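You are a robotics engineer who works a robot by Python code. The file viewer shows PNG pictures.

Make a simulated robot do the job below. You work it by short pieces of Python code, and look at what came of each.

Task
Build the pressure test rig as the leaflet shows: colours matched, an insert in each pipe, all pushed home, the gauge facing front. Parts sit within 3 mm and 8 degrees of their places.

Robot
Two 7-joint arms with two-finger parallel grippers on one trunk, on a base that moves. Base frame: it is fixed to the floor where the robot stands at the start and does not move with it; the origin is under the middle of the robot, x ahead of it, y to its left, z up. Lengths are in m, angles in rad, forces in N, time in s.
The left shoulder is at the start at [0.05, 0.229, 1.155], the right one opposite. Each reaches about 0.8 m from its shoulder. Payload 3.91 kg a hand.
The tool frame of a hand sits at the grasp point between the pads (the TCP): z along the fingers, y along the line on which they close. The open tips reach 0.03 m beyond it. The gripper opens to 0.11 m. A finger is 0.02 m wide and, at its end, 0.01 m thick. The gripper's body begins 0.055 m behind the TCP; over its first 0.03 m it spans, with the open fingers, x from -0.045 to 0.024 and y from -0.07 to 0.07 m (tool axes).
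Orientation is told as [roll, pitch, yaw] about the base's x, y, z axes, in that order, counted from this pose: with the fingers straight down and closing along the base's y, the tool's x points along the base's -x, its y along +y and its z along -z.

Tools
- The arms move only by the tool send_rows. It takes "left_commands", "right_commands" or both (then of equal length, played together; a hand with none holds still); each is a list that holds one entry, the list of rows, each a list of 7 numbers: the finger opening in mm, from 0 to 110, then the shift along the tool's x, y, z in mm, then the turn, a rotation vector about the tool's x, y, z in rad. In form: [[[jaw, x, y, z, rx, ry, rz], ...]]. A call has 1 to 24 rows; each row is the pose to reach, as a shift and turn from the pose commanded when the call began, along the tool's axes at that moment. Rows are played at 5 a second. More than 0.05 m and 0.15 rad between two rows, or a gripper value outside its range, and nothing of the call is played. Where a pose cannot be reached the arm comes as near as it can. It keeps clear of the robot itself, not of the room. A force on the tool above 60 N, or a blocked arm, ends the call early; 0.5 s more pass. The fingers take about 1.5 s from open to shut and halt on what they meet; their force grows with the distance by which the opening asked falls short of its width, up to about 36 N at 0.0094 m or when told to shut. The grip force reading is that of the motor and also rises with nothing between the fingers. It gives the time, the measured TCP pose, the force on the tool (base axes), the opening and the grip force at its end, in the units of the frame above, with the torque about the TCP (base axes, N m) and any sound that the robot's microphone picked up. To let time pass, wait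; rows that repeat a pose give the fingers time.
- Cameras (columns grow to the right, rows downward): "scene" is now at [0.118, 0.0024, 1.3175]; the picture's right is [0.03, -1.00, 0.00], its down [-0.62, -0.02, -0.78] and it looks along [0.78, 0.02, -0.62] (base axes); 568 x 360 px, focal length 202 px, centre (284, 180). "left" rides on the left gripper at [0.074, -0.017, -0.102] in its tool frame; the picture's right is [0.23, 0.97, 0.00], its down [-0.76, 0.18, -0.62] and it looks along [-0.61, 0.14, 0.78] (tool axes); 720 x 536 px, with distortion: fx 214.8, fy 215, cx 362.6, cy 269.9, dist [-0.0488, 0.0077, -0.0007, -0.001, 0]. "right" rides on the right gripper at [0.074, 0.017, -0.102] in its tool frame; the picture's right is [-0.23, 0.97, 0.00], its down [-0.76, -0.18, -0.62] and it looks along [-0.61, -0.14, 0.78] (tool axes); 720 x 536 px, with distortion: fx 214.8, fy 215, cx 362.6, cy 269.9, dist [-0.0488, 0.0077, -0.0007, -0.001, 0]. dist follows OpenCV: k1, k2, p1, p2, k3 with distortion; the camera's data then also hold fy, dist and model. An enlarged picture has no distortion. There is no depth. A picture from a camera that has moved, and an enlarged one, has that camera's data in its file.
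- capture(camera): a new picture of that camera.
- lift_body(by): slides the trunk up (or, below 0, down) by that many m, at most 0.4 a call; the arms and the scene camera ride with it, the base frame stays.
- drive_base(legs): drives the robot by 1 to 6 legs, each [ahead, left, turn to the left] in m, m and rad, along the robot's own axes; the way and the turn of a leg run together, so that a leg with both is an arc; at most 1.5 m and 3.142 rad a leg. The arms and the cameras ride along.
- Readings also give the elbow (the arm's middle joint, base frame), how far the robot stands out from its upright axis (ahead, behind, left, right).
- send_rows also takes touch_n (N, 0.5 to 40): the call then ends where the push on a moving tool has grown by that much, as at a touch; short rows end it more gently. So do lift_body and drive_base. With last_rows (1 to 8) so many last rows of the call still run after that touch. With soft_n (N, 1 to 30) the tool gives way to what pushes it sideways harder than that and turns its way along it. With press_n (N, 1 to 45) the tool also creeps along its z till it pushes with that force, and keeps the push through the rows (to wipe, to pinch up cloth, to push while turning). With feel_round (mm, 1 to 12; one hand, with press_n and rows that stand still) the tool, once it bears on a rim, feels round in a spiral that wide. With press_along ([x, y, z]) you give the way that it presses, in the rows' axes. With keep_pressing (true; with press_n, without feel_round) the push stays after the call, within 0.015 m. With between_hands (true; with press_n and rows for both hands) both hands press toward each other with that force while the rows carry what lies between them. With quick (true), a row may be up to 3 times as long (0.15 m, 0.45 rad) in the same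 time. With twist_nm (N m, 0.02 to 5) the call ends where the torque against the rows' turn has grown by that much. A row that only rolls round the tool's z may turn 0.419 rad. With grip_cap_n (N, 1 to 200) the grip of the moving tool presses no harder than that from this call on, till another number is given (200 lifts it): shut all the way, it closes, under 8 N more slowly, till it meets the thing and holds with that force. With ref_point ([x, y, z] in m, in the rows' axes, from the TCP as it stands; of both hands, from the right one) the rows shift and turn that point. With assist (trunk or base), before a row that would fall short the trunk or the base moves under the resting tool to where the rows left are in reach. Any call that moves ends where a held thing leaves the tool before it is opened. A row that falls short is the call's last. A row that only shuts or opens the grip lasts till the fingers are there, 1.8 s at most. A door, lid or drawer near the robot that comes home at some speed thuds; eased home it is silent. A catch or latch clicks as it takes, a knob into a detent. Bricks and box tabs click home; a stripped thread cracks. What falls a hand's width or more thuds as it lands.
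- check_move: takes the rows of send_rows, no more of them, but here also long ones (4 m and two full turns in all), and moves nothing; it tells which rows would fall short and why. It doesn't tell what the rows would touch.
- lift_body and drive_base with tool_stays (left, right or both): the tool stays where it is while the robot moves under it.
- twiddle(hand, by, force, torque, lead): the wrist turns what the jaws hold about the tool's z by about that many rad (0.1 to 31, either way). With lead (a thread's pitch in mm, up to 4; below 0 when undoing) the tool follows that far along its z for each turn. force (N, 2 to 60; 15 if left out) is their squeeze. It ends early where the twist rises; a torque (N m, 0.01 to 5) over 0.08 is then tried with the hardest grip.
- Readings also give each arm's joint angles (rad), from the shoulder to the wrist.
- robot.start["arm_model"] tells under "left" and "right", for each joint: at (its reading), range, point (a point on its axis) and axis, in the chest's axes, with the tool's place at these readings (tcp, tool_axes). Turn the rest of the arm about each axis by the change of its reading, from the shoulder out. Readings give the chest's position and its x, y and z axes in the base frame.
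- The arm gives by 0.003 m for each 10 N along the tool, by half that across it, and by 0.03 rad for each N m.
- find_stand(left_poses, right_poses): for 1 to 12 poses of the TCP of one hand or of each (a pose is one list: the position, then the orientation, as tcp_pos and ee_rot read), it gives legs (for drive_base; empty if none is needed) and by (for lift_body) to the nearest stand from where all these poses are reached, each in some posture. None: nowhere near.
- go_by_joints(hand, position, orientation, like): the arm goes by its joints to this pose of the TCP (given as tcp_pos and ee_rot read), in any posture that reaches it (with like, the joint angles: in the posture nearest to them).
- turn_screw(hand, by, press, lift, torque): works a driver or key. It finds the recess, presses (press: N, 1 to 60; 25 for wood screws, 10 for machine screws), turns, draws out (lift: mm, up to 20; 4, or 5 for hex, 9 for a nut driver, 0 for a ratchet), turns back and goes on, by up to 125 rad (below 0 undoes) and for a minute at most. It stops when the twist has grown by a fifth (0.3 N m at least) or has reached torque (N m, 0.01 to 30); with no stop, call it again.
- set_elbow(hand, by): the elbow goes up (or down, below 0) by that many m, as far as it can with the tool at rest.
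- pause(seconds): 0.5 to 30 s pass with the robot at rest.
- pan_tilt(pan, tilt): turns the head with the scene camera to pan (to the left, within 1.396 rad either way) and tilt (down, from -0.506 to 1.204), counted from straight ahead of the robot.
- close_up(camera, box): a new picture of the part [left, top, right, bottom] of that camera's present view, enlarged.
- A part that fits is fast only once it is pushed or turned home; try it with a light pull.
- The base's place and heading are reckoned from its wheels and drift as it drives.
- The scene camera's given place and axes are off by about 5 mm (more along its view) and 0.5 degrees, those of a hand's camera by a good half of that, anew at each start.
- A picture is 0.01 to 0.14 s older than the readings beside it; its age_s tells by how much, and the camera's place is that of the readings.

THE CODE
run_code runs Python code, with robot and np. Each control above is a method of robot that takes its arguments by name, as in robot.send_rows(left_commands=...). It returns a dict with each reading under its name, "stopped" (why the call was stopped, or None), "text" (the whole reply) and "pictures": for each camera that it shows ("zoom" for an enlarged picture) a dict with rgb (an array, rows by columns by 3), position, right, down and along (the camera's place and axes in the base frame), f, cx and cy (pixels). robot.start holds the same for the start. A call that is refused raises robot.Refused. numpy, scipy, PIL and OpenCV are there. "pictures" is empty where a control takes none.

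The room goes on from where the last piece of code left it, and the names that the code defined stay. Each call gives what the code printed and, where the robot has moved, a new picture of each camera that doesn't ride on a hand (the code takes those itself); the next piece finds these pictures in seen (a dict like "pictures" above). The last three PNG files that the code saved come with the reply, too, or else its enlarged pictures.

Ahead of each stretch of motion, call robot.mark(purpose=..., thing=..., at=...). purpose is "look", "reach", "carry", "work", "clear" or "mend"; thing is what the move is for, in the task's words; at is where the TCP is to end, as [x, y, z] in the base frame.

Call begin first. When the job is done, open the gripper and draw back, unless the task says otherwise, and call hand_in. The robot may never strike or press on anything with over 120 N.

Request:
begin()

```text
The code runs in /workdir/runs/start0.
time_s: 0.0
left_tcp_pos: [0.47, 0.1006, 1.1322]
left_ee_rot: [-0.001, 0.001, 0.0]
left_wrist_force: [0.6, 0.4, 0.0]
left_wrist_torque: [0.01, 0.02, -0.01]
left_width: 0.1101
left_grasp_force: 0.1
left_joint angles: [1.864, 0.461, -1.449, 1.517, -1.314, 1.831, -2.035]
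left_elbow: [0.3263, 0.346, 1.2415]
right_tcp_pos: [0.3177, -0.1511, 1.1391]
right_ee_rot: [-0.002, 0.0, 0.0]
right_wrist_force: [-0.3, -0.6, 0.4]
right_wrist_torque: [0.0, -0.01, -0.03]
right_width: 0.1102
right_grasp_force: 0.0
right_joint angles: [1.691, 0.714, -1.051, 2.136, -1.141, 2.011, -1.599]
right_elbow: [0.2929, -0.4179, 1.1909]
trunk travel left (down, up): [-0.375, 0.128]
robot x, y, heading: [-0.0019, 0.002, 0.002]
stands out: [0.516, 0.295, 0.413, 0.489]
chest position: [0.0011, 0.0004, 1.1556]
chest axes: [[1.0, 0.0, 0.0], [0.0, 1.0, 0.0], [0.0, 0.0, 1.0]]
head pan, tilt: [0.026, 0.674]
at 0 s; pictures: scene
```

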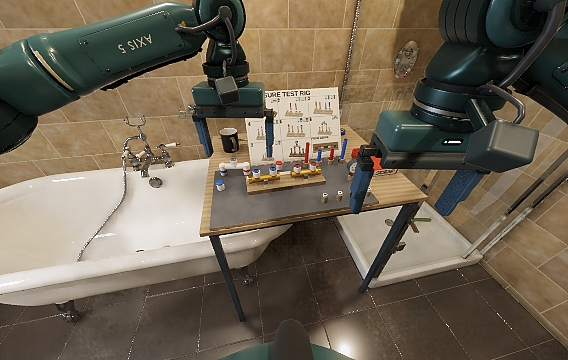

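```python
from PIL import Image
import json
def sv(p,name):
    Image.fromarray(np.asarray(p['rgb']).astype('uint8')).save(name)
print(robot.start.keys())
print(robot.start['arm_model'])
r=robot.close_up(camera='scene',box=[235,80,350,170]); print(r['text']); sv(r['pictures']['zoom'],'z1.png')
r=robot.close_up(camera='scene',box=[200,125,400,235]); sv(r['pictures']['zoom'],'z2.png')
r=robot.capture(camera='left'); sv(r['pictures']['left'],'l.png'); print(r['text'])
```

```text
dict_keys(['stopped', 'text', 'time_s', 'left_tcp_pos', 'left_ee_rot', 'left_wrist_force', 'left_wrist_torque', 'left_width', 'left_grasp_force', 'left_joint angles', 'left_elbow', 'right_tcp_pos', 'right_ee_rot', 'right_wrist_force', 'right_wrist_torque', 'right_width', 'right_grasp_force', 'right_joint angles', 'right_elbow', 'trunk travel left (down, up)', 'robot x, y, heading', 'stands out', 'chest position', 'chest axes', 'head pan, tilt', 'pictures', 'arm_model'])
{'left': {'at': [1.86436, 0.46059, -1.4495, 1.51687, -1.31371, 1.83085, -2.03505], 'range': [[-1.15192, 2.96706], [-0.40143, 2.56563], [-2.56563, 2.56563], [0.03491, 2.51327], [-2.86234, 2.86234], [-2.00713, 2.00713], [-3.00197, 3.00197]], 'point': [[0.05, 0.1646, 0.0], [0.05, 0.229, 0.0], [0.1297, 0.2703, 0.0241], [0.3235, 0.349, 0.0852], [0.3818, 0.2759, 0.1148], [0.4701, 0.0997, 0.1673], [0.4701, 0.0997, 0.1123]], 'axis': [[0.0, -1.0, 0.0], [-0.2894, 0.0, 0.9572], [-0.8574, -0.4445, -0.2593], [0.3388, -0.1085, -0.9346], [-0.433, 0.8639, -0.2572], [0.894, 0.448, 0.0], [-0.0001, 0.0001, 1.0]], 'slides': [False, False, False, False, False, False, False], 'tcp': [0.4702, 0.0997, -0.0227], 'tool_axes': [[-1.0, -0.0004, -0.0001], [-0.0004, 1.0, -0.0001], [0.0001, -0.0001, -1.0]]}, 'right': {'at': [1.69053, 0.71454, -1.05121, 2.13628,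 -1.14162, 2.00992, -1.5982], 'range': [[-1.15192, 2.96706], [-0.40143, 2.56563], [-2.56563, 2.56563], [0.03491, 2.51327], [-2.86234, 2.86234], [-2.00713, 2.00713], [-3.00197, 3.00197]], 'point': [[0.05, -0.1646, 0.0], [0.05, -0.229, 0.0], [0.1198, -0.2899, 0.0084], [0.2926, -0.419, 0.0392], [0.3131, -0.3362, 0.0875], [0.3182, -0.1516, 0.1743], [0.3182, -0.1516, 0.1193]], 'axis': [[0.0, -1.0, 0.0], [0.1194, 0.0, -0.9929], [0.75, -0.6552, 0.0902], [-0.4266, -0.375, 0.823], [0.0249, 0.9048, 0.4252], [-0.9996, 0.0275, 0.0001], [-0.0001, 0.0, -1.0]], 'slides': [False, False, False, False, False, False, False], 'tcp': [0.3182, -0.1516, -0.0157], 'tool_axes': [[-1.0, 0.0001, 0.0001], [0.0001, 1.0, 0.0], [-0.0001, 0.0, -1.0]]}}
4.00 times; it has an f, cx and cy of its own
taken
at 0 s; pictures: z1.png, z2.png, l.png
```

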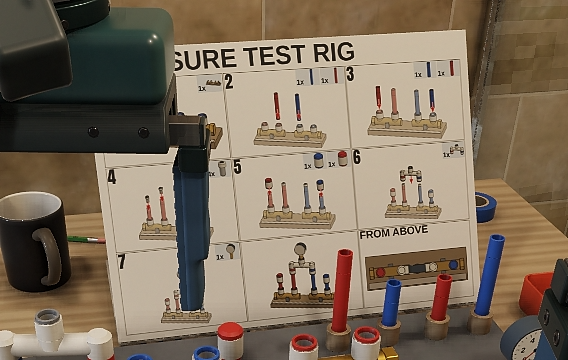

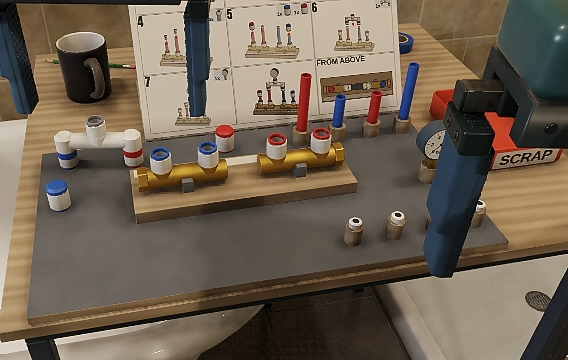

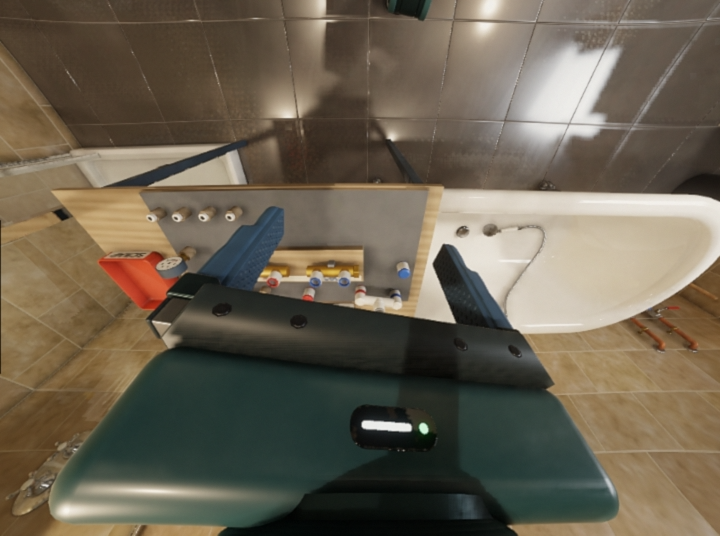

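```python
def zoom(cam,box,name,up=2):
    r=robot.close_up(camera=cam,box=box); p=r['pictures']['zoom']
    im=Image.fromarray(np.asarray(p['rgb']).astype('uint8'))
    if up!=1: im=im.resize((int(im.width*up),int(im.height*up)),Image.LANCZOS)
    im.save(name); return p
p=zoom('scene',[270,85,345,125],'z1.png'); print({k:v for k,v in p.items() if k!='rgb'})
p=zoom('scene',[270,115,345,160],'z2.png')
r=robot.capture(camera='right'); sv(r['pictures']['right'],'r.png'); print({k:v for k,v in r['pictures']['right'].items() if k!='rgb'})
```

```text
{'position': array([0.118 , 0.0024, 1.3175]), 'right': array([ 0.0268, -0.9996,  0.    ]), 'down': array([-0.6233, -0.0167, -0.7818]), 'along': array([ 0.7815,  0.021 , -0.6235]), 'f': 1530.9, 'cx': 106.0, 'cy': 748.0, 'age_s': 0.086}
{'position': array([ 0.2441, -0.1336,  1.2412]), 'right': array([0.2277, 0.9737, 0.0013]), 'down': array([ 0.7612, -0.1789,  0.6233]), 'along': array([ 0.6071, -0.141 , -0.782 ]), 'f': 214.8, 'cx': 362.6, 'cy': 269.9, 'fy': 215.0, 'dist': array([-0.0488,  0.0077, -0.0007, -0.001 ,  0.    ]), 'model': 'radial', 'age_s': 0.07}
at 0 s; pictures: z1.png, z2.png, r.png
```

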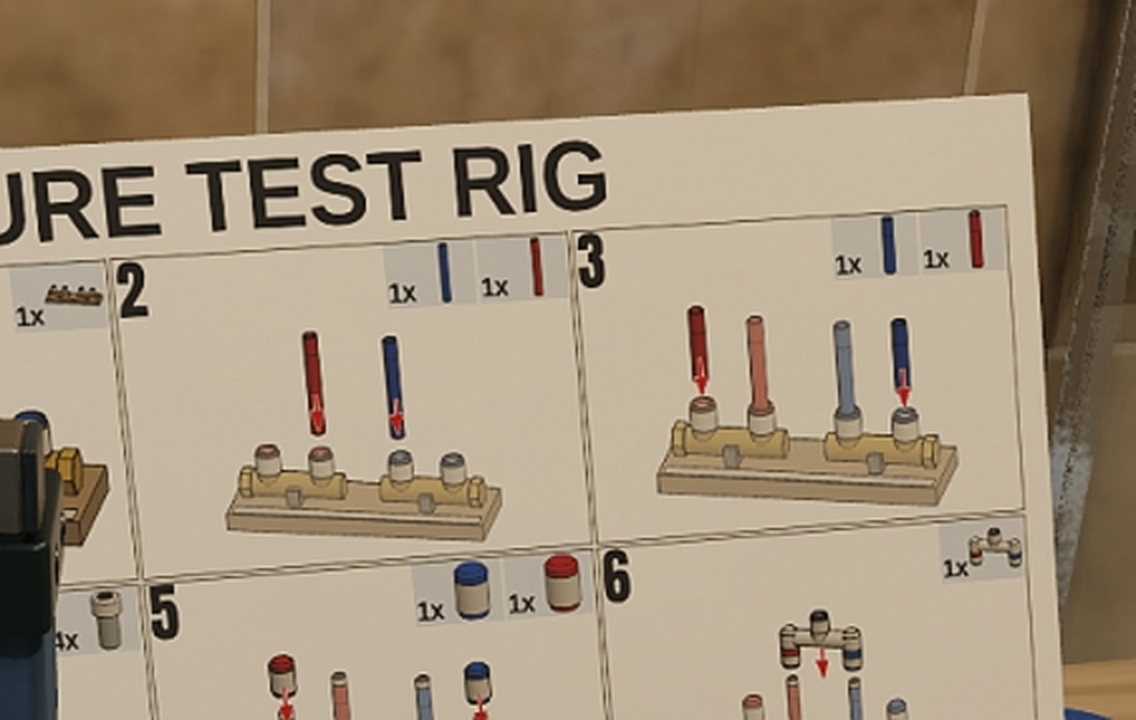

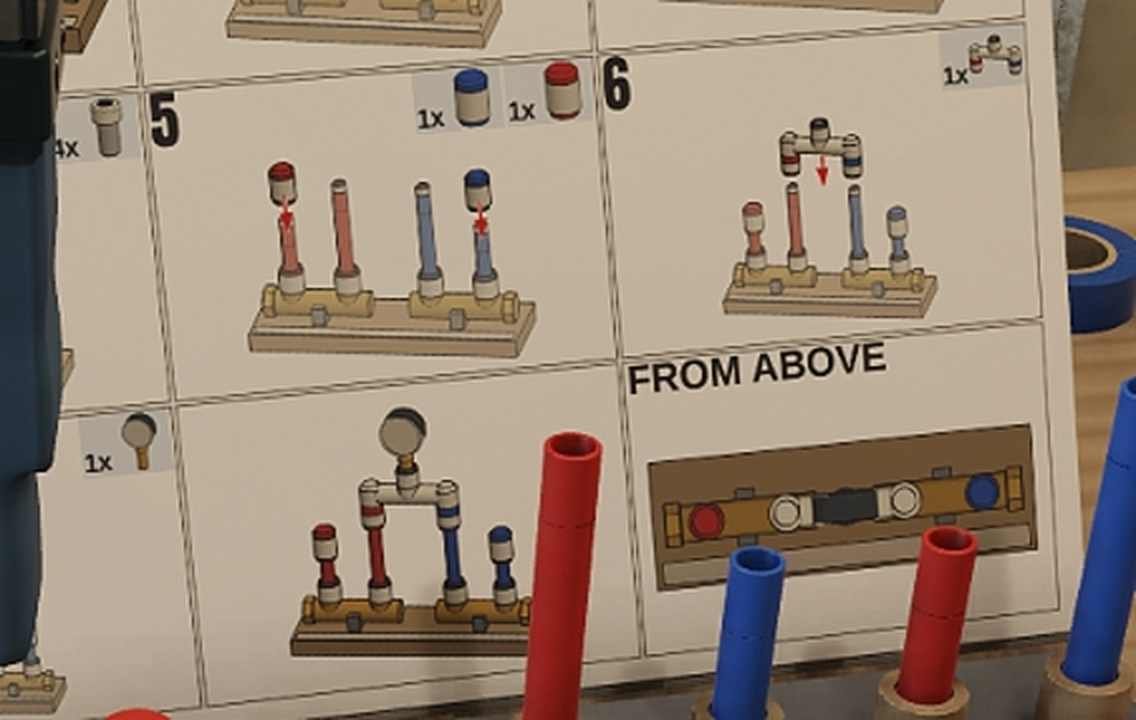

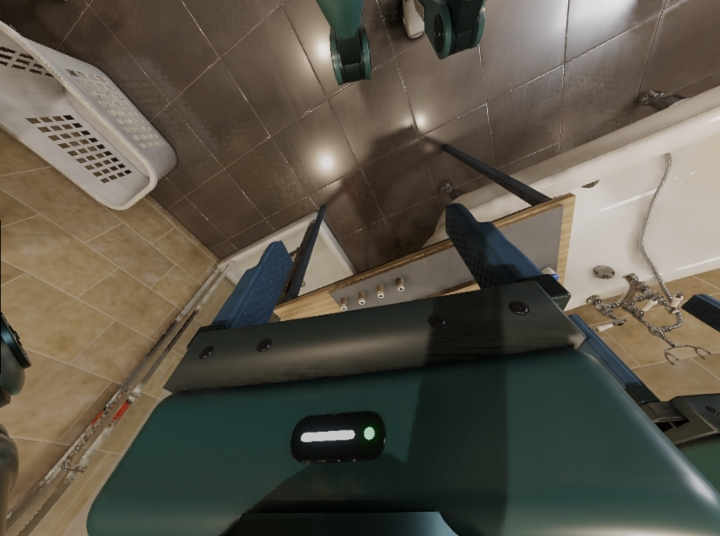

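```python
zoom('scene',[240,155,330,200],'z1.png')
zoom('scene',[210,150,280,195],'z2.png')
zoom('scene',[295,135,385,210],'z3.png')
```

```text
at 0 s; pictures: z1.png, z2.png, z3.png
```

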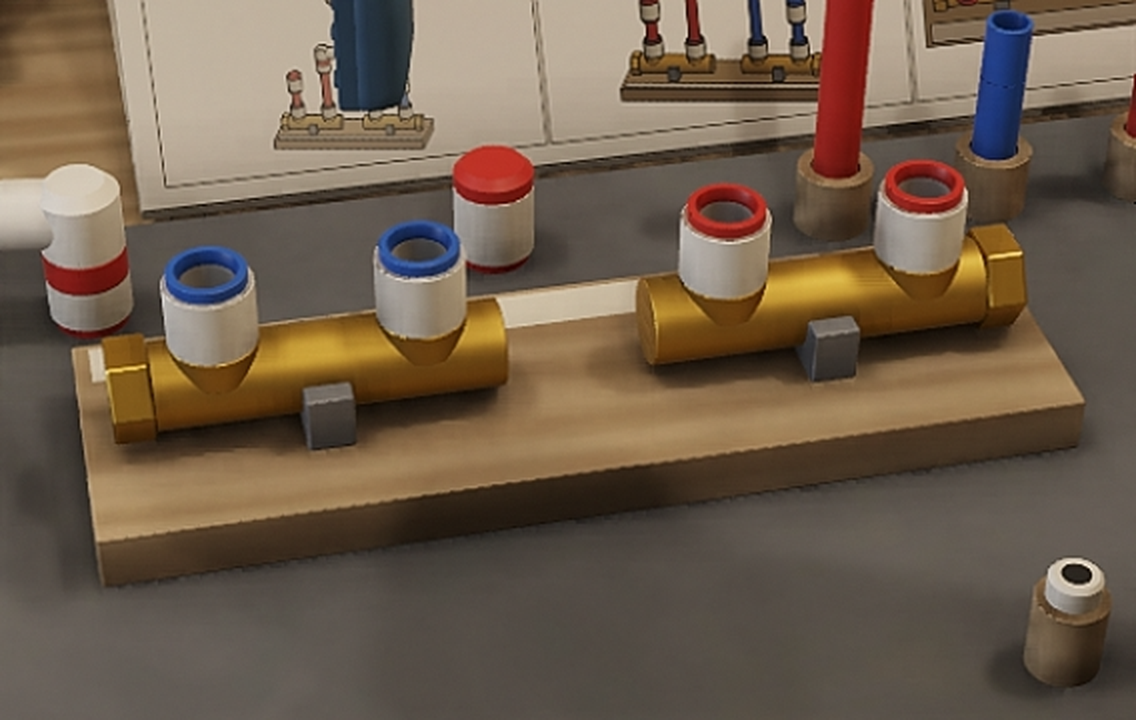

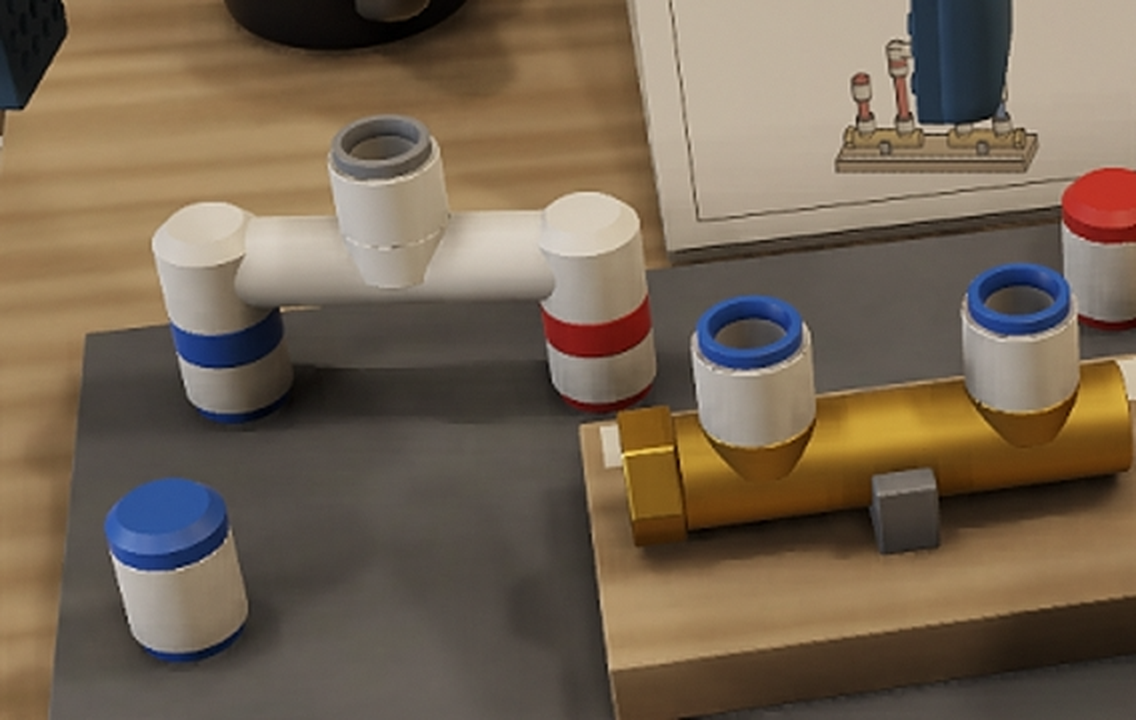

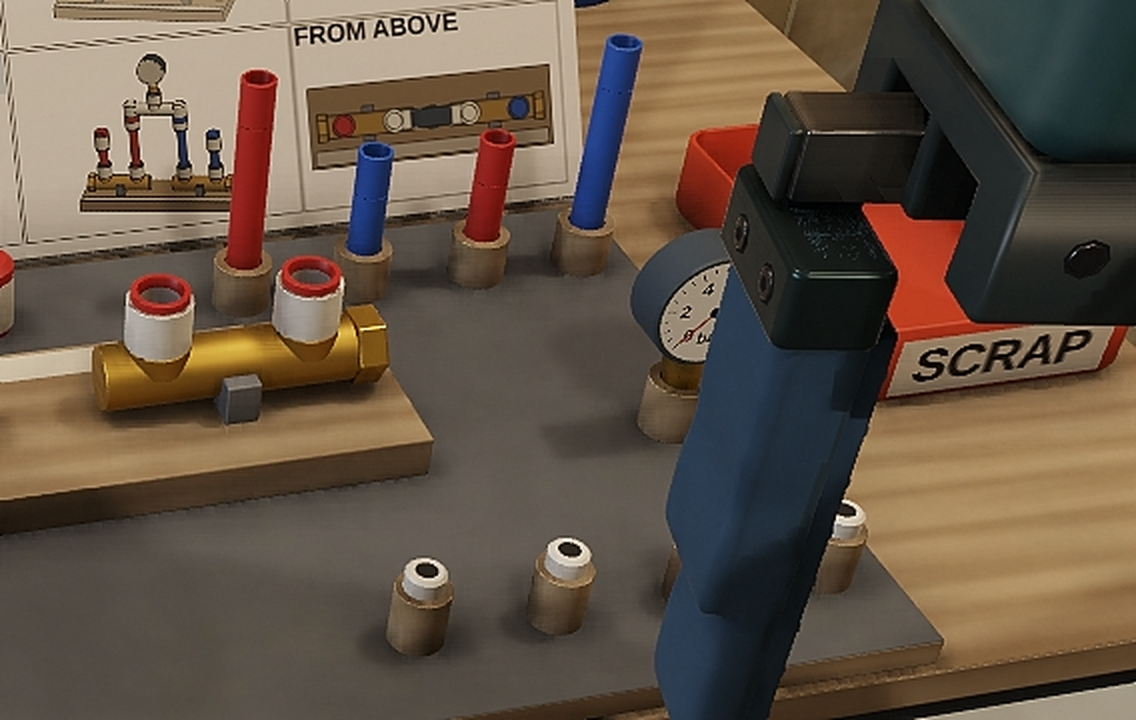

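```python
import cv2
from scipy.spatial.transform import Rotation as Rot
def ray(p,u,v):
    if 'dist' in p and p.get('dist') is not None:
        K=np.array([[p['f'],0,p['cx']],[0,p.get('fy',p['f']),p['cy']],[0,0,1]])
        xy=cv2.undistortPointsIter(np.array([[[u,v]]],float),K,np.array(p['dist']),None,None,(3,50,1e-9))[0,0]
    else: xy=np.array([(u-p['cx'])/p['f'],(v-p['cy'])/p['f']])
    d=np.array(p['along'])+xy[0]*np.array(p['right'])+xy[1]*np.array(p['down'])
    return np.array(p['position'],float),d/np.linalg.norm(d)
def proj(p,X):
    X=np.atleast_2d(np.array(X,float))-np.array(p['position'])
    c=np.stack([X@np.array(p['right']),X@np.array(p['down']),X@np.array(p['along'])],1)
    if 'dist' in p and p.get('dist') is not None:
        K=np.array([[p['f'],0,p['cx']],[0,p.get('fy',p['f']),p['cy']],[0,0,1]])
        return cv2.projectPoints(c,np.zeros(3),np.zeros(3),K,np.array(p['dist']))[0][:,0]
    return np.stack([p['cx']+p['f']*c[:,0]/c[:,2],p['cy']+p['f']*c[:,1]/c[:,2]],1)
def tri(*rays):
    A=np.zeros((3,3));b=np.zeros(3)
    for o,d in rays:
        M=np.eye(3)-np.outer(d,d);A+=M;b+=M@o
    X=np.linalg.solve(A,b)
    return X,[float(np.linalg.norm(np.cross(X-o,d))) for o,d in rays]
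def onz(r,z):
    o,d=r; return o+d*(z-o[2])/d[2]
def Z(cam,box,name,up=2):
    r=robot.close_up(camera=cam,box=box); p=dict(r['pictures']['zoom'])
    im=Image.fromarray(np.asarray(p['rgb']).astype('uint8'))
    if up!=1:
        im=im.resize((int(im.width*up),int(im.height*up)),Image.LANCZOS)
        p['f']*=up;p['cx']=(p['cx']+.5)*up-.5;p['cy']=(p['cy']+.5)*up-.5;p['rgb']=np.array(im)
    if name: im.save(name)
    return p
np.set_printoptions(precision=4,suppress=True,linewidth=160)
L1=Z('left',[240,230,430,330],'z1.png',1.5)
L2=Z('left',[90,180,270,320],'z2.png',1.5)
S1=Z('scene',[200,130,400,240],'z3.png',2)
for p in (L1,L2,S1): print({k:v for k,v in p.items() if k!='rgb'},p['rgb'].shape)
```

```text
{'position': array([0.3963, 0.083 , 1.2342]), 'right': array([-0.2273,  0.9739,  0.0003]), 'down': array([0.7622, 0.1777, 0.6225]), 'along': array([ 0.6061,  0.1417, -0.7826]), 'f': 1202.85, 'cx': 698.95, 'cy': 346.75, 'age_s': 0.074} (810, 1080, 3)
{'position': array([0.3963, 0.083 , 1.2342]), 'right': array([-0.2273,  0.9739,  0.0003]), 'down': array([0.7622, 0.1777, 0.6225]), 'along': array([ 0.6061,  0.1417, -0.7826]), 'f': 1165.5, 'cx': 1582.3000000000002, 'cy': 518.8, 'age_s': 0.074} (810, 1080, 3)
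{'position': array([0.118 , 0.0024, 1.3175]), 'right': array([ 0.0268, -0.9996,  0.    ]), 'down': array([-0.6233, -0.0167, -0.7818]), 'along': array([ 0.7815,  0.021 , -0.6235]), 'f': 1148.2, 'cx': 477.7, 'cy': 332.1, 'age_s': 0.086} (720, 1136, 3)
at 0 s; pictures: z1.png, z2.png, z3.png
```

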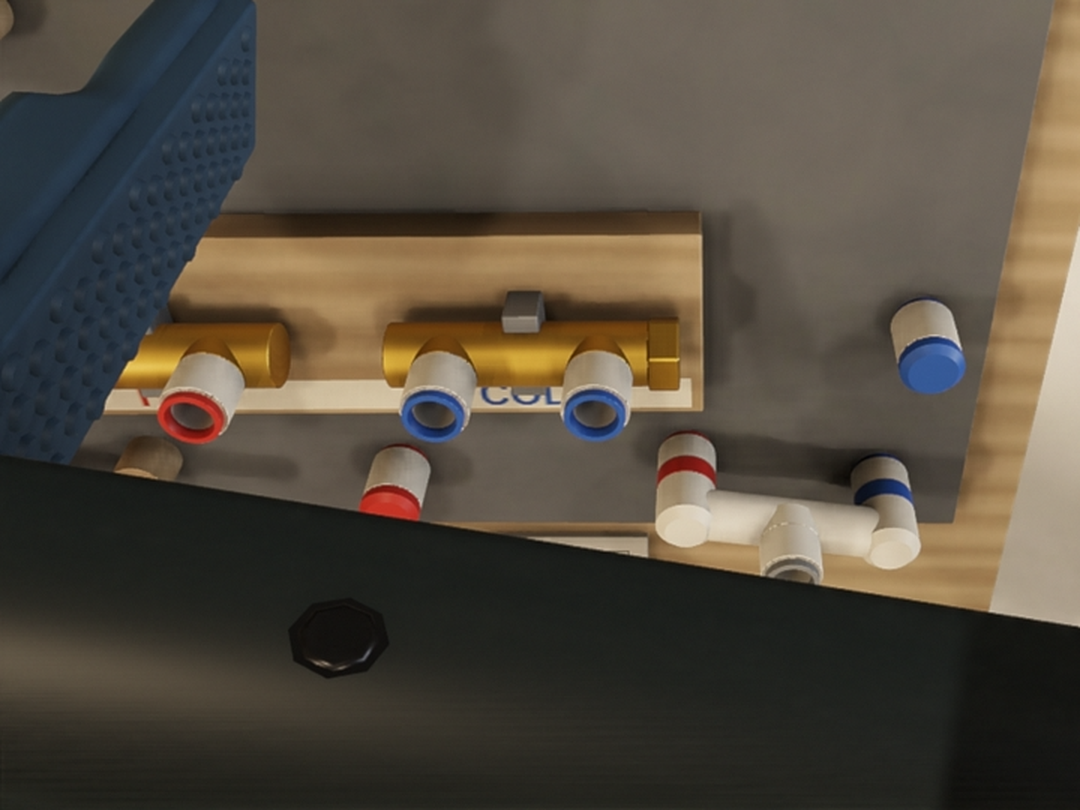

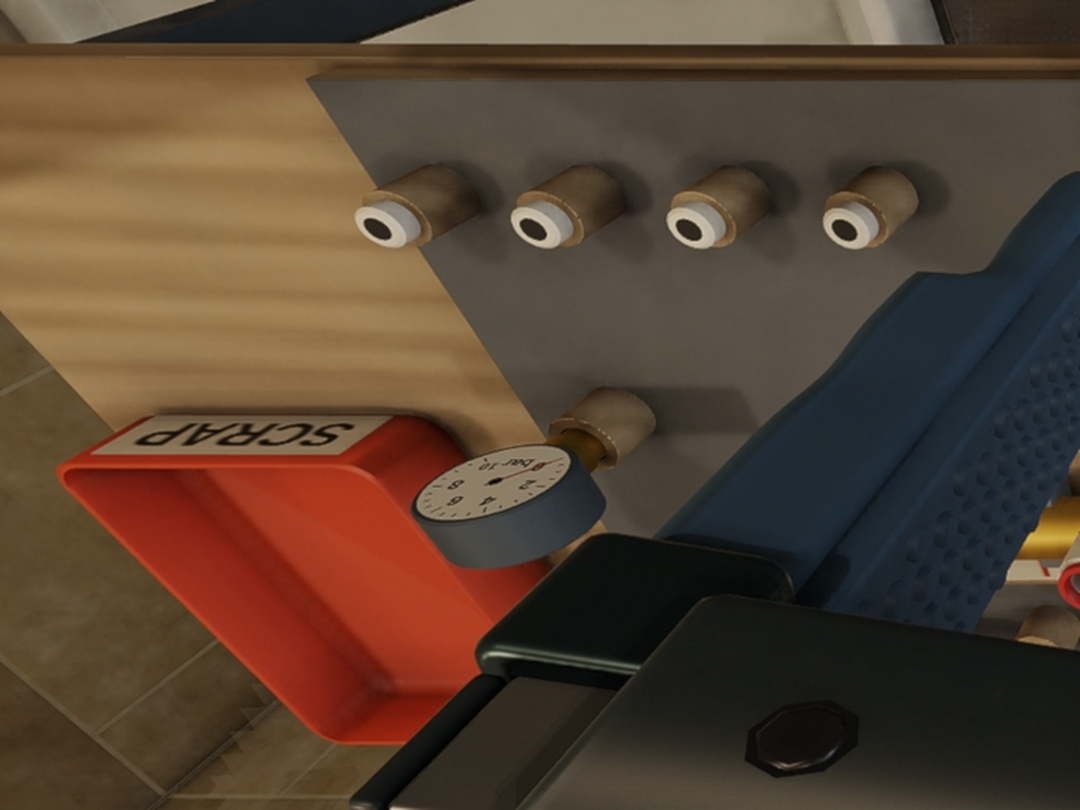

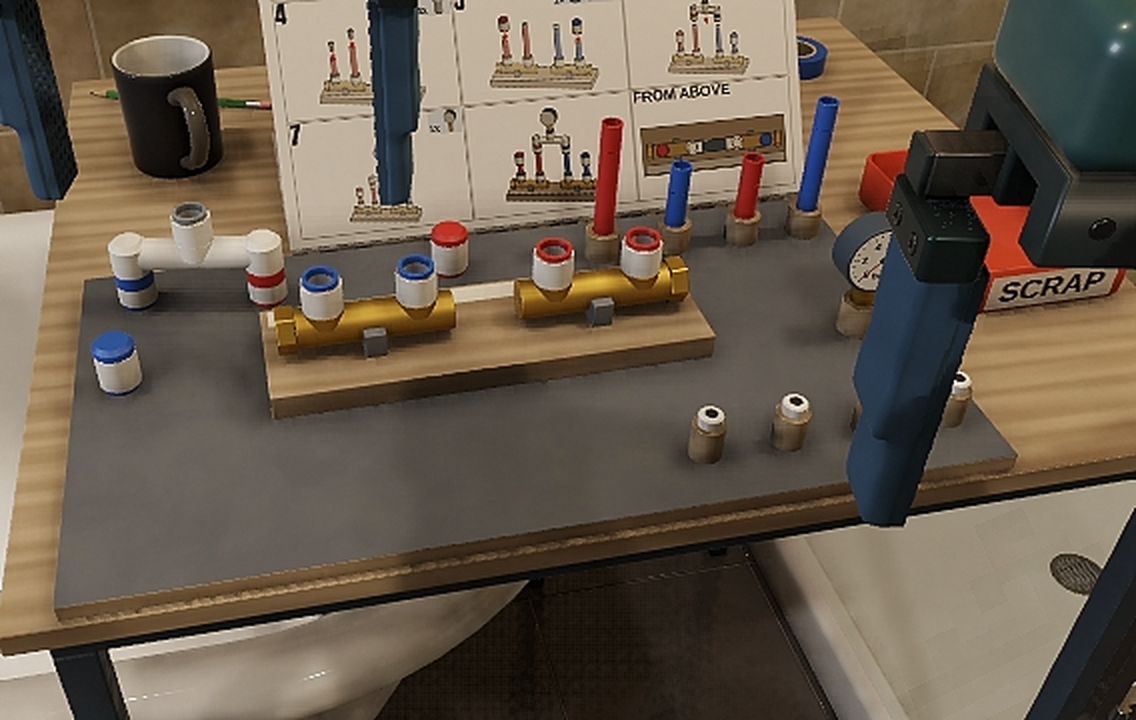

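```python
pts={'bo':((L1,596,413),(S1,320,278)),'bi':((L1,435,414),(S1,416,266)),'ri':((L1,191,415),(S1,553,250)),
'bcap':((L1,931,368),(S1,113,344)),'brR':((L1,683,526),(S1,263,239)),'brB':((L1,894,548),(S1,124,243)),
'ins1':((L2,846,229),(S1,711,413)),'ins2':((L2,691,229),(S1,795,401)),'ins4':((L2,378,229),(S1,961,378)),
'boardNL':((L1,702,234),(S1,273,400)),'matFL':((L1,954,521),(S1,85,281)),'matNR':((L2,307,78),(S1,1016,456))}
for k,v in pts.items():
    X,e=tri(*[ray(*a) for a in v]); print(k,X,np.round(e,4))
```

```text
bo [0.6944 0.1147 0.8992] [0.0013 0.0013]
bi [0.7074 0.0562 0.9003] [0.001 0.001]
ri [ 0.725  -0.0305  0.9029] [0.0017 0.0017]
bcap [0.6793 0.2484 0.8549] [0.0017 0.0017]
brR [0.7699 0.1653 0.8767] [0.002 0.002]
brB [0.769  0.2616 0.8713] [0.0023 0.0023]
ins1 [ 0.618  -0.1215  0.8619] [0.001 0.001]
ins2 [ 0.6296 -0.1726  0.8622] [0.0011 0.0011]
ins4 [ 0.655  -0.2779  0.8606] [0.0009 0.0009]
boardNL [0.6475 0.1436 0.8384] [0.0006 0.0006]
matFL [0.8027 0.312  0.8134] [0.0016 0.0016]
matNR [ 0.6199 -0.3084  0.8303] [0.0014 0.0014]
at 0 s; pictures: none, as the robot has not moved
```

```python
R0=robot.capture(camera='right')['pictures']['right']
L0=robot.capture(camera='left')['pictures']['left']
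S0=robot.start['pictures']['scene']
for uv in [(350,82),(455,55)]: print('wheel',onz(ray(R0,*uv),0.07))
print('wheelL',onz(ray(L0,408,18),0.07), tri(ray(L0,408,18),ray(R0,455,55)))
for n,uv in dict(legL=(242,320),legR=(360,292),tub=(250,285)).items(): print(n,onz(ray(S0,*uv),0))
th=np.radians(12); U=np.array([np.cos(th),np.sin(th),0]); V=np.array([-np.sin(th),np.cos(th),0]); C=np.array([0.716,0.013,0])
for n,uv,z in [('longred',(603,252),.822),('sblue',(676,244),.822),('sred',(742,237),.822),('lblue',(803,229),.822),('gauge',(857,326),.822),('rcap',(449,233),.857),('leafBL',(290,250),.82),('leafBR',(800,193),.82),('matNL',(55,609),.822),('matNR',(1016,456),.822),('matFL',(85,281),.822)]:
    X=onz(ray(S1,*uv),z); print(n,X,(X-C)@U,(X-C)@V)
Z('right',[280,0,540,140],'z1.png',1)
Z('scene',[240,85,300,160],'z2.png',2);
```

```text
wheel [ 0.162  -0.1663  0.07  ]
wheel [0.1709 0.2654 0.07  ]
wheelL [0.1034 0.1886 0.07  ] (array([0.1884, 0.1569, 0.3957]), [0.0036283717994401226, 0.003628371799440009])
legL [0.5072 0.248  0.    ]
legR [ 0.6742 -0.4516  0.    ]
tub [0.6978 0.2333 0.    ]
longred [ 0.839  -0.0733  0.822 ] 0.1023826788538843 -0.10998630010004685
sblue [ 0.8513 -0.1298  0.822 ] 0.10265129569260072 -0.16781716120277007
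sred [ 0.8623 -0.1818  0.822 ] 0.10259256093416307 -0.22095799107061928
lblue [ 0.8748 -0.2311  0.822 ] 0.10456799678058898 -0.271745513807572
gauge [ 0.753  -0.2449  0.822 ] -0.01746919810682806 -0.2599578374120618
rcap [0.8092 0.0417 0.857 ] 0.09716476591780536 0.00866685400746439
leafBL [0.8382 0.1651 0.82  ] 0.15115674202429635 0.12334822537584172
leafBR [ 0.9314 -0.2399  0.82  ] 0.15808683991101843 -0.29217779686139006
matNL [0.4971 0.2373 0.822 ] -0.16745767299297437 0.2649091316978017
matNR [ 0.6268 -0.3122  0.822 ] -0.15490337911772994 -0.2995418129595853
matFL [0.7914 0.3085 0.822 ] 0.13518251485246002 0.27331679003480414
at 0 s; pictures: z1.png, z2.png
```

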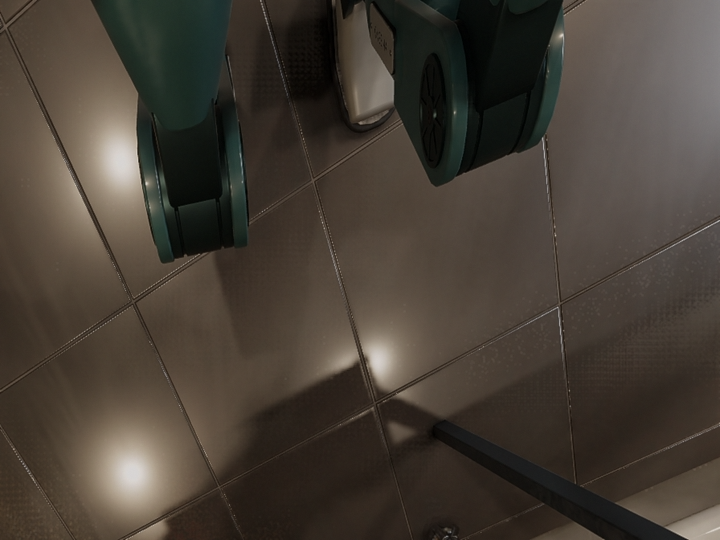

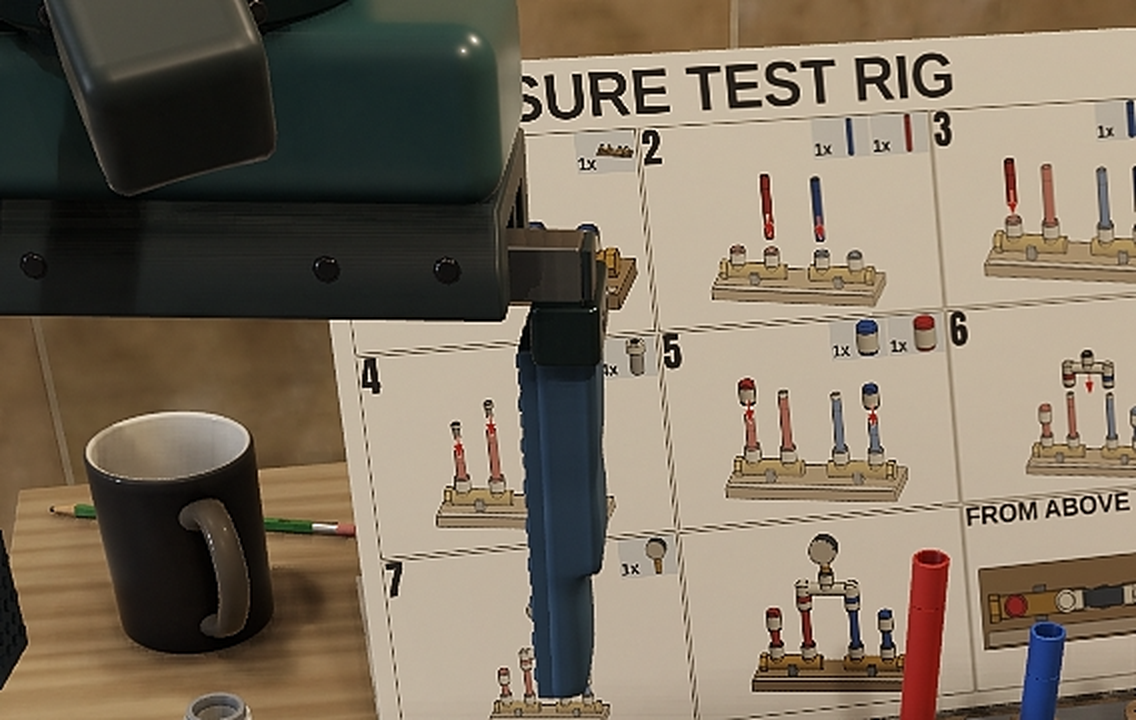

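```python
def T(u,v,z): return C+U*u+V*v+np.array([0,0,z])
o=[0,0,th]
rp=[list(T(*a))+o for a in [(0.103,-0.272,0.96),(0.103,-0.272,1.08),(0.103,-0.11,1.06),(0,0.105,0.96),(0,0.105,1.04),(0,0.045,1.08),(-0.125,-0.11,0.89),(-0.125,-0.27,0.89),(0.103,-0.168,0.91),(0,0,1.15)]]
lp=[list(T(*a))+o for a in [(0.013,0.238,0.86),(0.09,0.18,0.87),(0.097,0.008,0.87),(0,-0.105,1.0),(0,0,1.1)]]
r=robot.find_stand(left_poses=lp,right_poses=rp); print(r['text'])
print(T(-0.46,-0.02,0))
AM=robot.start['arm_model']
def fk(hand,q):
    m=AM[hand]; M=np.eye(4); pts=[]
    for i in range(7):
        a=np.array(m['axis'][i]);a=a/np.linalg.norm(a);p=np.array(m['point'][i])
        pts.append(M[:3,:3]@p+M[:3,3])
        Rm=Rot.from_rotvec(a*(q[i]-m['at'][i])).as_matrix();N=np.eye(4);N[:3,:3]=Rm;N[:3,3]=p-Rm@p
        M=M@N
    return M[:3,:3]@np.array(m['tcp'])+M[:3,3],M[:3,:3]@np.array(m['tool_axes']).T,np.array(pts)
R_DOWN=np.diag([-1.,1,-1])
def Rt(rpy): return Rot.from_euler('xyz',rpy).as_matrix()@R_DOWN
from scipy.optimize import least_squares
def ik(hand,p,R,q0,w=0.01):
    rg=np.array(AM[hand]['range'])
    def f(q):
        a,b,_=fk(hand,q); return np.r_[(a-p)*10,Rot.from_matrix(b@R.T).as_rotvec(),w*(q-q0)]
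    s=least_squares(f,np.clip(q0,rg[:,0]+.06,rg[:,1]-.06),bounds=(rg[:,0]+.05,rg[:,1]-.05))
    return s.x,np.linalg.norm(s.fun[:3])/10,np.linalg.norm(s.fun[3:6])
for su,sv_ in [(-0.46,-0.02),(-0.43,-0.02)]:
  print(su,sv_)
  for hand,ps in (('right',rp),('left',lp)):
    for P in ps:
        d=np.array(P[:3])-T(su,sv_,1.1556); pc=np.array([d@U,d@V,d[2]])
        q,e1,e2=ik(hand,pc,R_DOWN,np.array(AM[hand]['at'])); print(hand,pc,np.round(q,2),round(e1,4),round(e2,3))
```

```text
legs: None
by: None
[ 0.2702 -0.1022  0.    ]
-0.46 -0.02
right [ 0.563  -0.252  -0.1956] [ 1.46  0.67 -1.4   1.28 -1.68  1.64 -2.54] 0.0 0.0
right [ 0.563  -0.252  -0.0756] [ 1.66  0.62 -1.34  1.2  -1.61  1.86 -2.56] 0.0 0.0
right [ 0.563  -0.09   -0.0956] [ 1.65  0.28 -1.39  1.11 -1.59  1.79 -2.3 ] 0.0 0.0
right [ 0.46    0.125  -0.1956] [ 1.52 -0.18 -1.51  1.1  -1.65  1.61 -1.87] 0.0 0.0
right [ 0.46    0.125  -0.1156] [ 1.66 -0.19 -1.43  1.06 -1.56  1.72 -1.89] 0.0 0.0
right [ 0.46    0.065  -0.0756] [ 1.7  -0.   -1.36  1.26 -1.52  1.81 -1.86] 0.0 0.0
right [ 0.335  -0.09   -0.2656] [ 1.24  0.6  -1.5   2.15 -1.86  1.62 -1.62] 0.0 0.0
right [ 0.335  -0.25   -0.2656] [ 1.19  1.17 -1.44  2.26 -1.82  1.5  -2.05] 0.0 0.0
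right [ 0.563  -0.148  -0.2456] [ 1.41  0.44 -1.47  1.22 -1.72  1.55 -2.37] 0.0 0.0
right [ 0.46    0.02   -0.0056] [ 1.8   0.09 -1.28  1.28 -1.43  1.93 -1.9 ] 0.0 0.0
left [ 0.473   0.258  -0.2956] [ 1.44  0.88 -1.72  1.68 -1.69  1.33 -2.33] 0.0 0.0
left [ 0.55    0.2    -0.2856] [ 1.45  0.58 -1.68  1.3  -1.62  1.37 -2.41] 0.0 0.0
left [ 0.557   0.028  -0.2856] [ 1.44  0.12 -1.69  1.01 -1.61  1.39 -2.24] 0.0 0.0
left [ 0.46   -0.085  -0.1556] [ 1.66 -0.04 -1.58  1.25 -1.48  1.58 -1.85] 0.0 0.0
left [ 0.46    0.02   -0.0556] [ 1.82  0.27 -1.48  1.47 -1.34  1.75 -1.91] 0.0 0.0
-0.43 -0.02
right [ 0.533  -0.252  -0.1956] [ 1.44  0.75 -1.38  1.45 -1.68  1.65 -2.46] 0.0 0.0
right [ 0.533  -0.252  -0.0756] [ 1.63  0.7  -1.3   1.38 -1.58  1.89 -2.47] 0.0 0.0
right [ 0.533  -0.09   -0.0956] [ 1.63  0.35 -1.36  1.29 -1.58  1.81 -2.19] 0.0 0.0
right [ 0.43    0.125  -0.1956] [ 1.5  -0.14 -1.51  1.24 -1.66  1.62 -1.76] 0.0 0.0
right [ 0.43    0.125  -0.1156] [ 1.65 -0.16 -1.42  1.21 -1.55  1.73 -1.77] 0.0 0.0
right [ 0.43    0.065  -0.0756] [ 1.69  0.03 -1.34  1.39 -1.5   1.82 -1.75] 0.0 0.0
right [ 0.305  -0.09   -0.2656] [ 1.22  0.61 -1.51  2.25 -1.88  1.64 -1.53] 0.0 0.0
right [ 0.305  -0.25   -0.2656] [ 1.18  1.23 -1.45  2.37 -1.85  1.49 -1.99] 0.0 0.0
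right [ 0.533  -0.148  -0.2456] [ 1.39  0.52 -1.46  1.4  -1.73  1.56 -2.27] 0.0 0.0
right [ 0.43    0.02   -0.0056] [ 1.79  0.12 -1.25  1.41 -1.4   1.94 -1.79] 0.0 0.0
left [ 0.443   0.258  -0.2956] [ 1.43  0.95 -1.73  1.81 -1.72  1.33 -2.26] 0.0 0.0
left [ 0.52    0.2    -0.2856] [ 1.45  0.65 -1.69  1.46 -1.65  1.37 -2.32] 0.0 0.0
left [ 0.527   0.028  -0.2856] [ 1.45  0.19 -1.69  1.2  -1.63  1.39 -2.12] 0.0 0.0
left [ 0.43   -0.085  -0.1556] [ 1.67 -0.01 -1.58  1.39 -1.47  1.58 -1.74] 0.0 0.0
left [ 0.43    0.02   -0.0556] [ 1.83  0.3  -1.47  1.6  -1.32  1.74 -1.81] 0.0 0.0
at 0 s; pictures: scene
```

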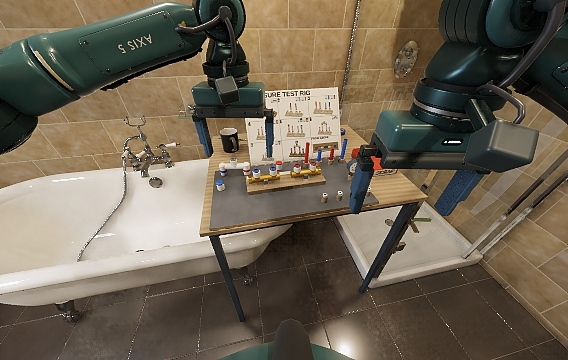

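```python
def fs(**k):
    r=robot.find_stand(**k); 
    legs=r['legs']
    out=r['text'].replace('\n',' ')
    if legs:
        x=np.zeros(3);h=0
        for a,l,t in legs:
            hm=h+t/2
            x+=np.array([np.cos(hm)*a-np.sin(hm)*l,np.sin(hm)*a+np.cos(hm)*l,0]);h+=t
        out+=f'  -> u={(x-C)@U:.3f} v={(x-C)@V:.3f} h={h:.2f}'
    print(out)
fs(right_poses=rp)
fs(left_poses=lp)
fs(right_poses=rp[:9])
fs(right_poses=rp[:9],left_poses=lp[:2])
fs(right_poses=rp[:9],left_poses=lp[:3])
fs(right_poses=rp[:3]+rp[6:9],left_poses=lp[:2])
```

```text
legs: [[0.225, 0.0, 0.0], [0.0, 0.0, 0.524]] by: 0.0  -> u=-0.483 v=0.089 h=0.52
legs: [[0.3, -0.075, 0.0]] by: 0.0  -> u=-0.425 v=0.000 h=0.00
legs: [[0.225, 0.0, 0.0], [0.0, 0.0, 0.524]] by: 0.0  -> u=-0.483 v=0.089 h=0.52
legs: [[0.375, -0.075, 0.0], [0.0, 0.0, 0.262]] by: 0.1  -> u=-0.352 v=-0.015 h=0.26
legs: [[0.375, -0.075, 0.0], [0.0, 0.0, 0.262]] by: 0.1  -> u=-0.352 v=-0.015 h=0.26
legs: [[0.3, -0.075, 0.0], [0.0, 0.0, 0.262]] by: 0.0  -> u=-0.425 v=0.000 h=0.26
at 0 s; pictures: scene
```

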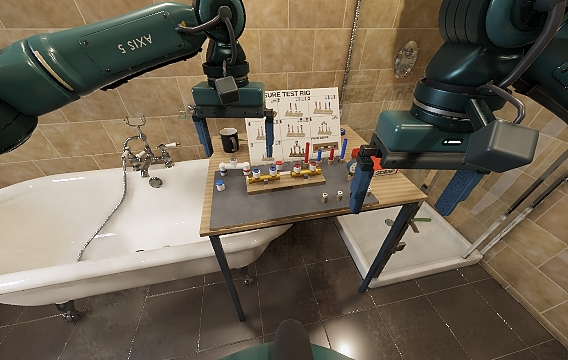

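```python
from scipy.spatial.transform import Slerp
from scipy.interpolate import PchipInterpolator
ST=dict(robot.start)
def upd(r):
    for k,v in r.items():
        if k not in('pictures','text'): ST[k]=v
    return r
def pose(h): return np.array(ST[h+'_tcp_pos'],float),Rt(ST[h+'_ee_rot'])
def row(h,p,R,jaw):
    p0,R0_=pose(h)
    return [float(jaw)]+[float(x) for x in R0_.T@(np.array(p)-p0)*1000]+[float(x) for x in Rot.from_matrix(R0_.T@R).as_rotvec()]
ch=np.array(ST['chest position'])
for tgt in [(0.43,0.125,-0.1156),(0.43,0.125,-0.2),(0.46,0.125,-0.1156),(0.43,0.065,-0.06),(0.533,-0.09,-0.09),(0.56,-0.25,-0.07),(0.43,0.02,0.0),(0.305,-0.09,-0.27)]:
    lr=row('left',ch+[0.35,0.38,-0.08],R_DOWN,110)
    r=robot.check_move(left_commands=[[lr,lr]],right_commands=[[row('right',*pose('right'),110),row('right',ch+tgt,R_DOWN,110)]])
    print(tgt,r['text'])
```

```text
(0.43, 0.125, -0.1156) every row is in reach
(0.43, 0.125, -0.2) every row is in reach
(0.46, 0.125, -0.1156) every row is in reach
(0.43, 0.065, -0.06) every row is in reach
(0.533, -0.09, -0.09) every row is in reach
(0.56, -0.25, -0.07) every row is in reach
(0.43, 0.02, 0.0) every row is in reach
(0.305, -0.09, -0.27) every row is in reach
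at 0 s; pictures: scene
```

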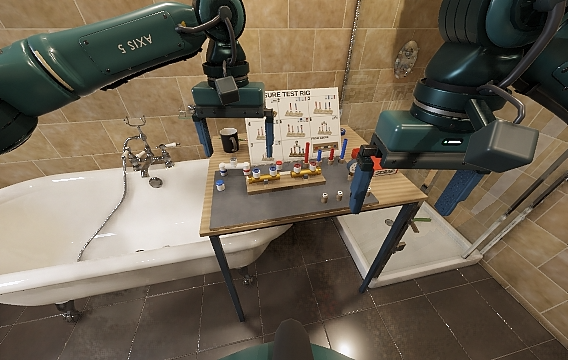

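```python
tg=T(-0.44,-0.02,0)
robot.mark(purpose='reach',thing='long blue pipe',at=[float(x) for x in T(-0.44+0.318,-0.02-0.151,1.139)])
r=upd(robot.drive_base(legs=[[0.280,-0.130,float(th)-0.002]])); print(r['text'],tg)
```

```text
time_s: 2.4
left_tcp_pos: [0.7258, 0.0951, 1.1321]
left_ee_rot: [-0.001, -0.001, 0.206]
left_wrist_force: [0.0, 0.5, -0.1]
left_wrist_torque: [0.0, -0.01, 0.0]
left_width: 0.1101
left_grasp_force: 0.2
left_joint angles: [1.864, 0.461, -1.449, 1.517, -1.314, 1.831, -2.035]
left_elbow: [0.5328, 0.3105, 1.241]
right_tcp_pos: [0.6288, -0.1823, 1.1395]
right_ee_rot: [0.001, 0.0, 0.206]
right_wrist_force: [-0.1, -0.3, -0.3]
right_wrist_torque: [0.0, -0.01, -0.02]
right_width: 0.1102
right_grasp_force: 0.0
right_joint angles: [1.691, 0.714, -1.051, 2.136, -1.141, 2.011, -1.599]
right_elbow: [0.6615, -0.4496, 1.1937]
trunk travel left (down, up): [-0.375, 0.128]
robot x, y, heading: [0.2853, -0.0984, 0.206]
stands out: [0.516, 0.295, 0.413, 0.489]
chest position: [0.286, -0.0982, 1.1543]
chest axes: [[0.9789, 0.2042, -0.0002], [-0.2042, 0.9789, 0.0], [0.0002, 0.0, 1.0]]
head pan, tilt: [0.026, 0.674] [ 0.2898 -0.098   0.    ]
at 2 s; pictures: scene
```

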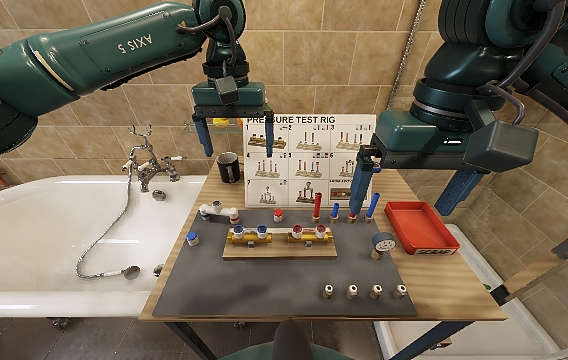

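```python
Z('scene',[238,110,328,167],'z1.png',2)
Z('scene',[238,150,328,210],'z2.png',2)
Z('scene',[295,150,385,210],'z3.png',2);
```

```text
at 2 s; pictures: z1.png, z2.png, z3.png
```

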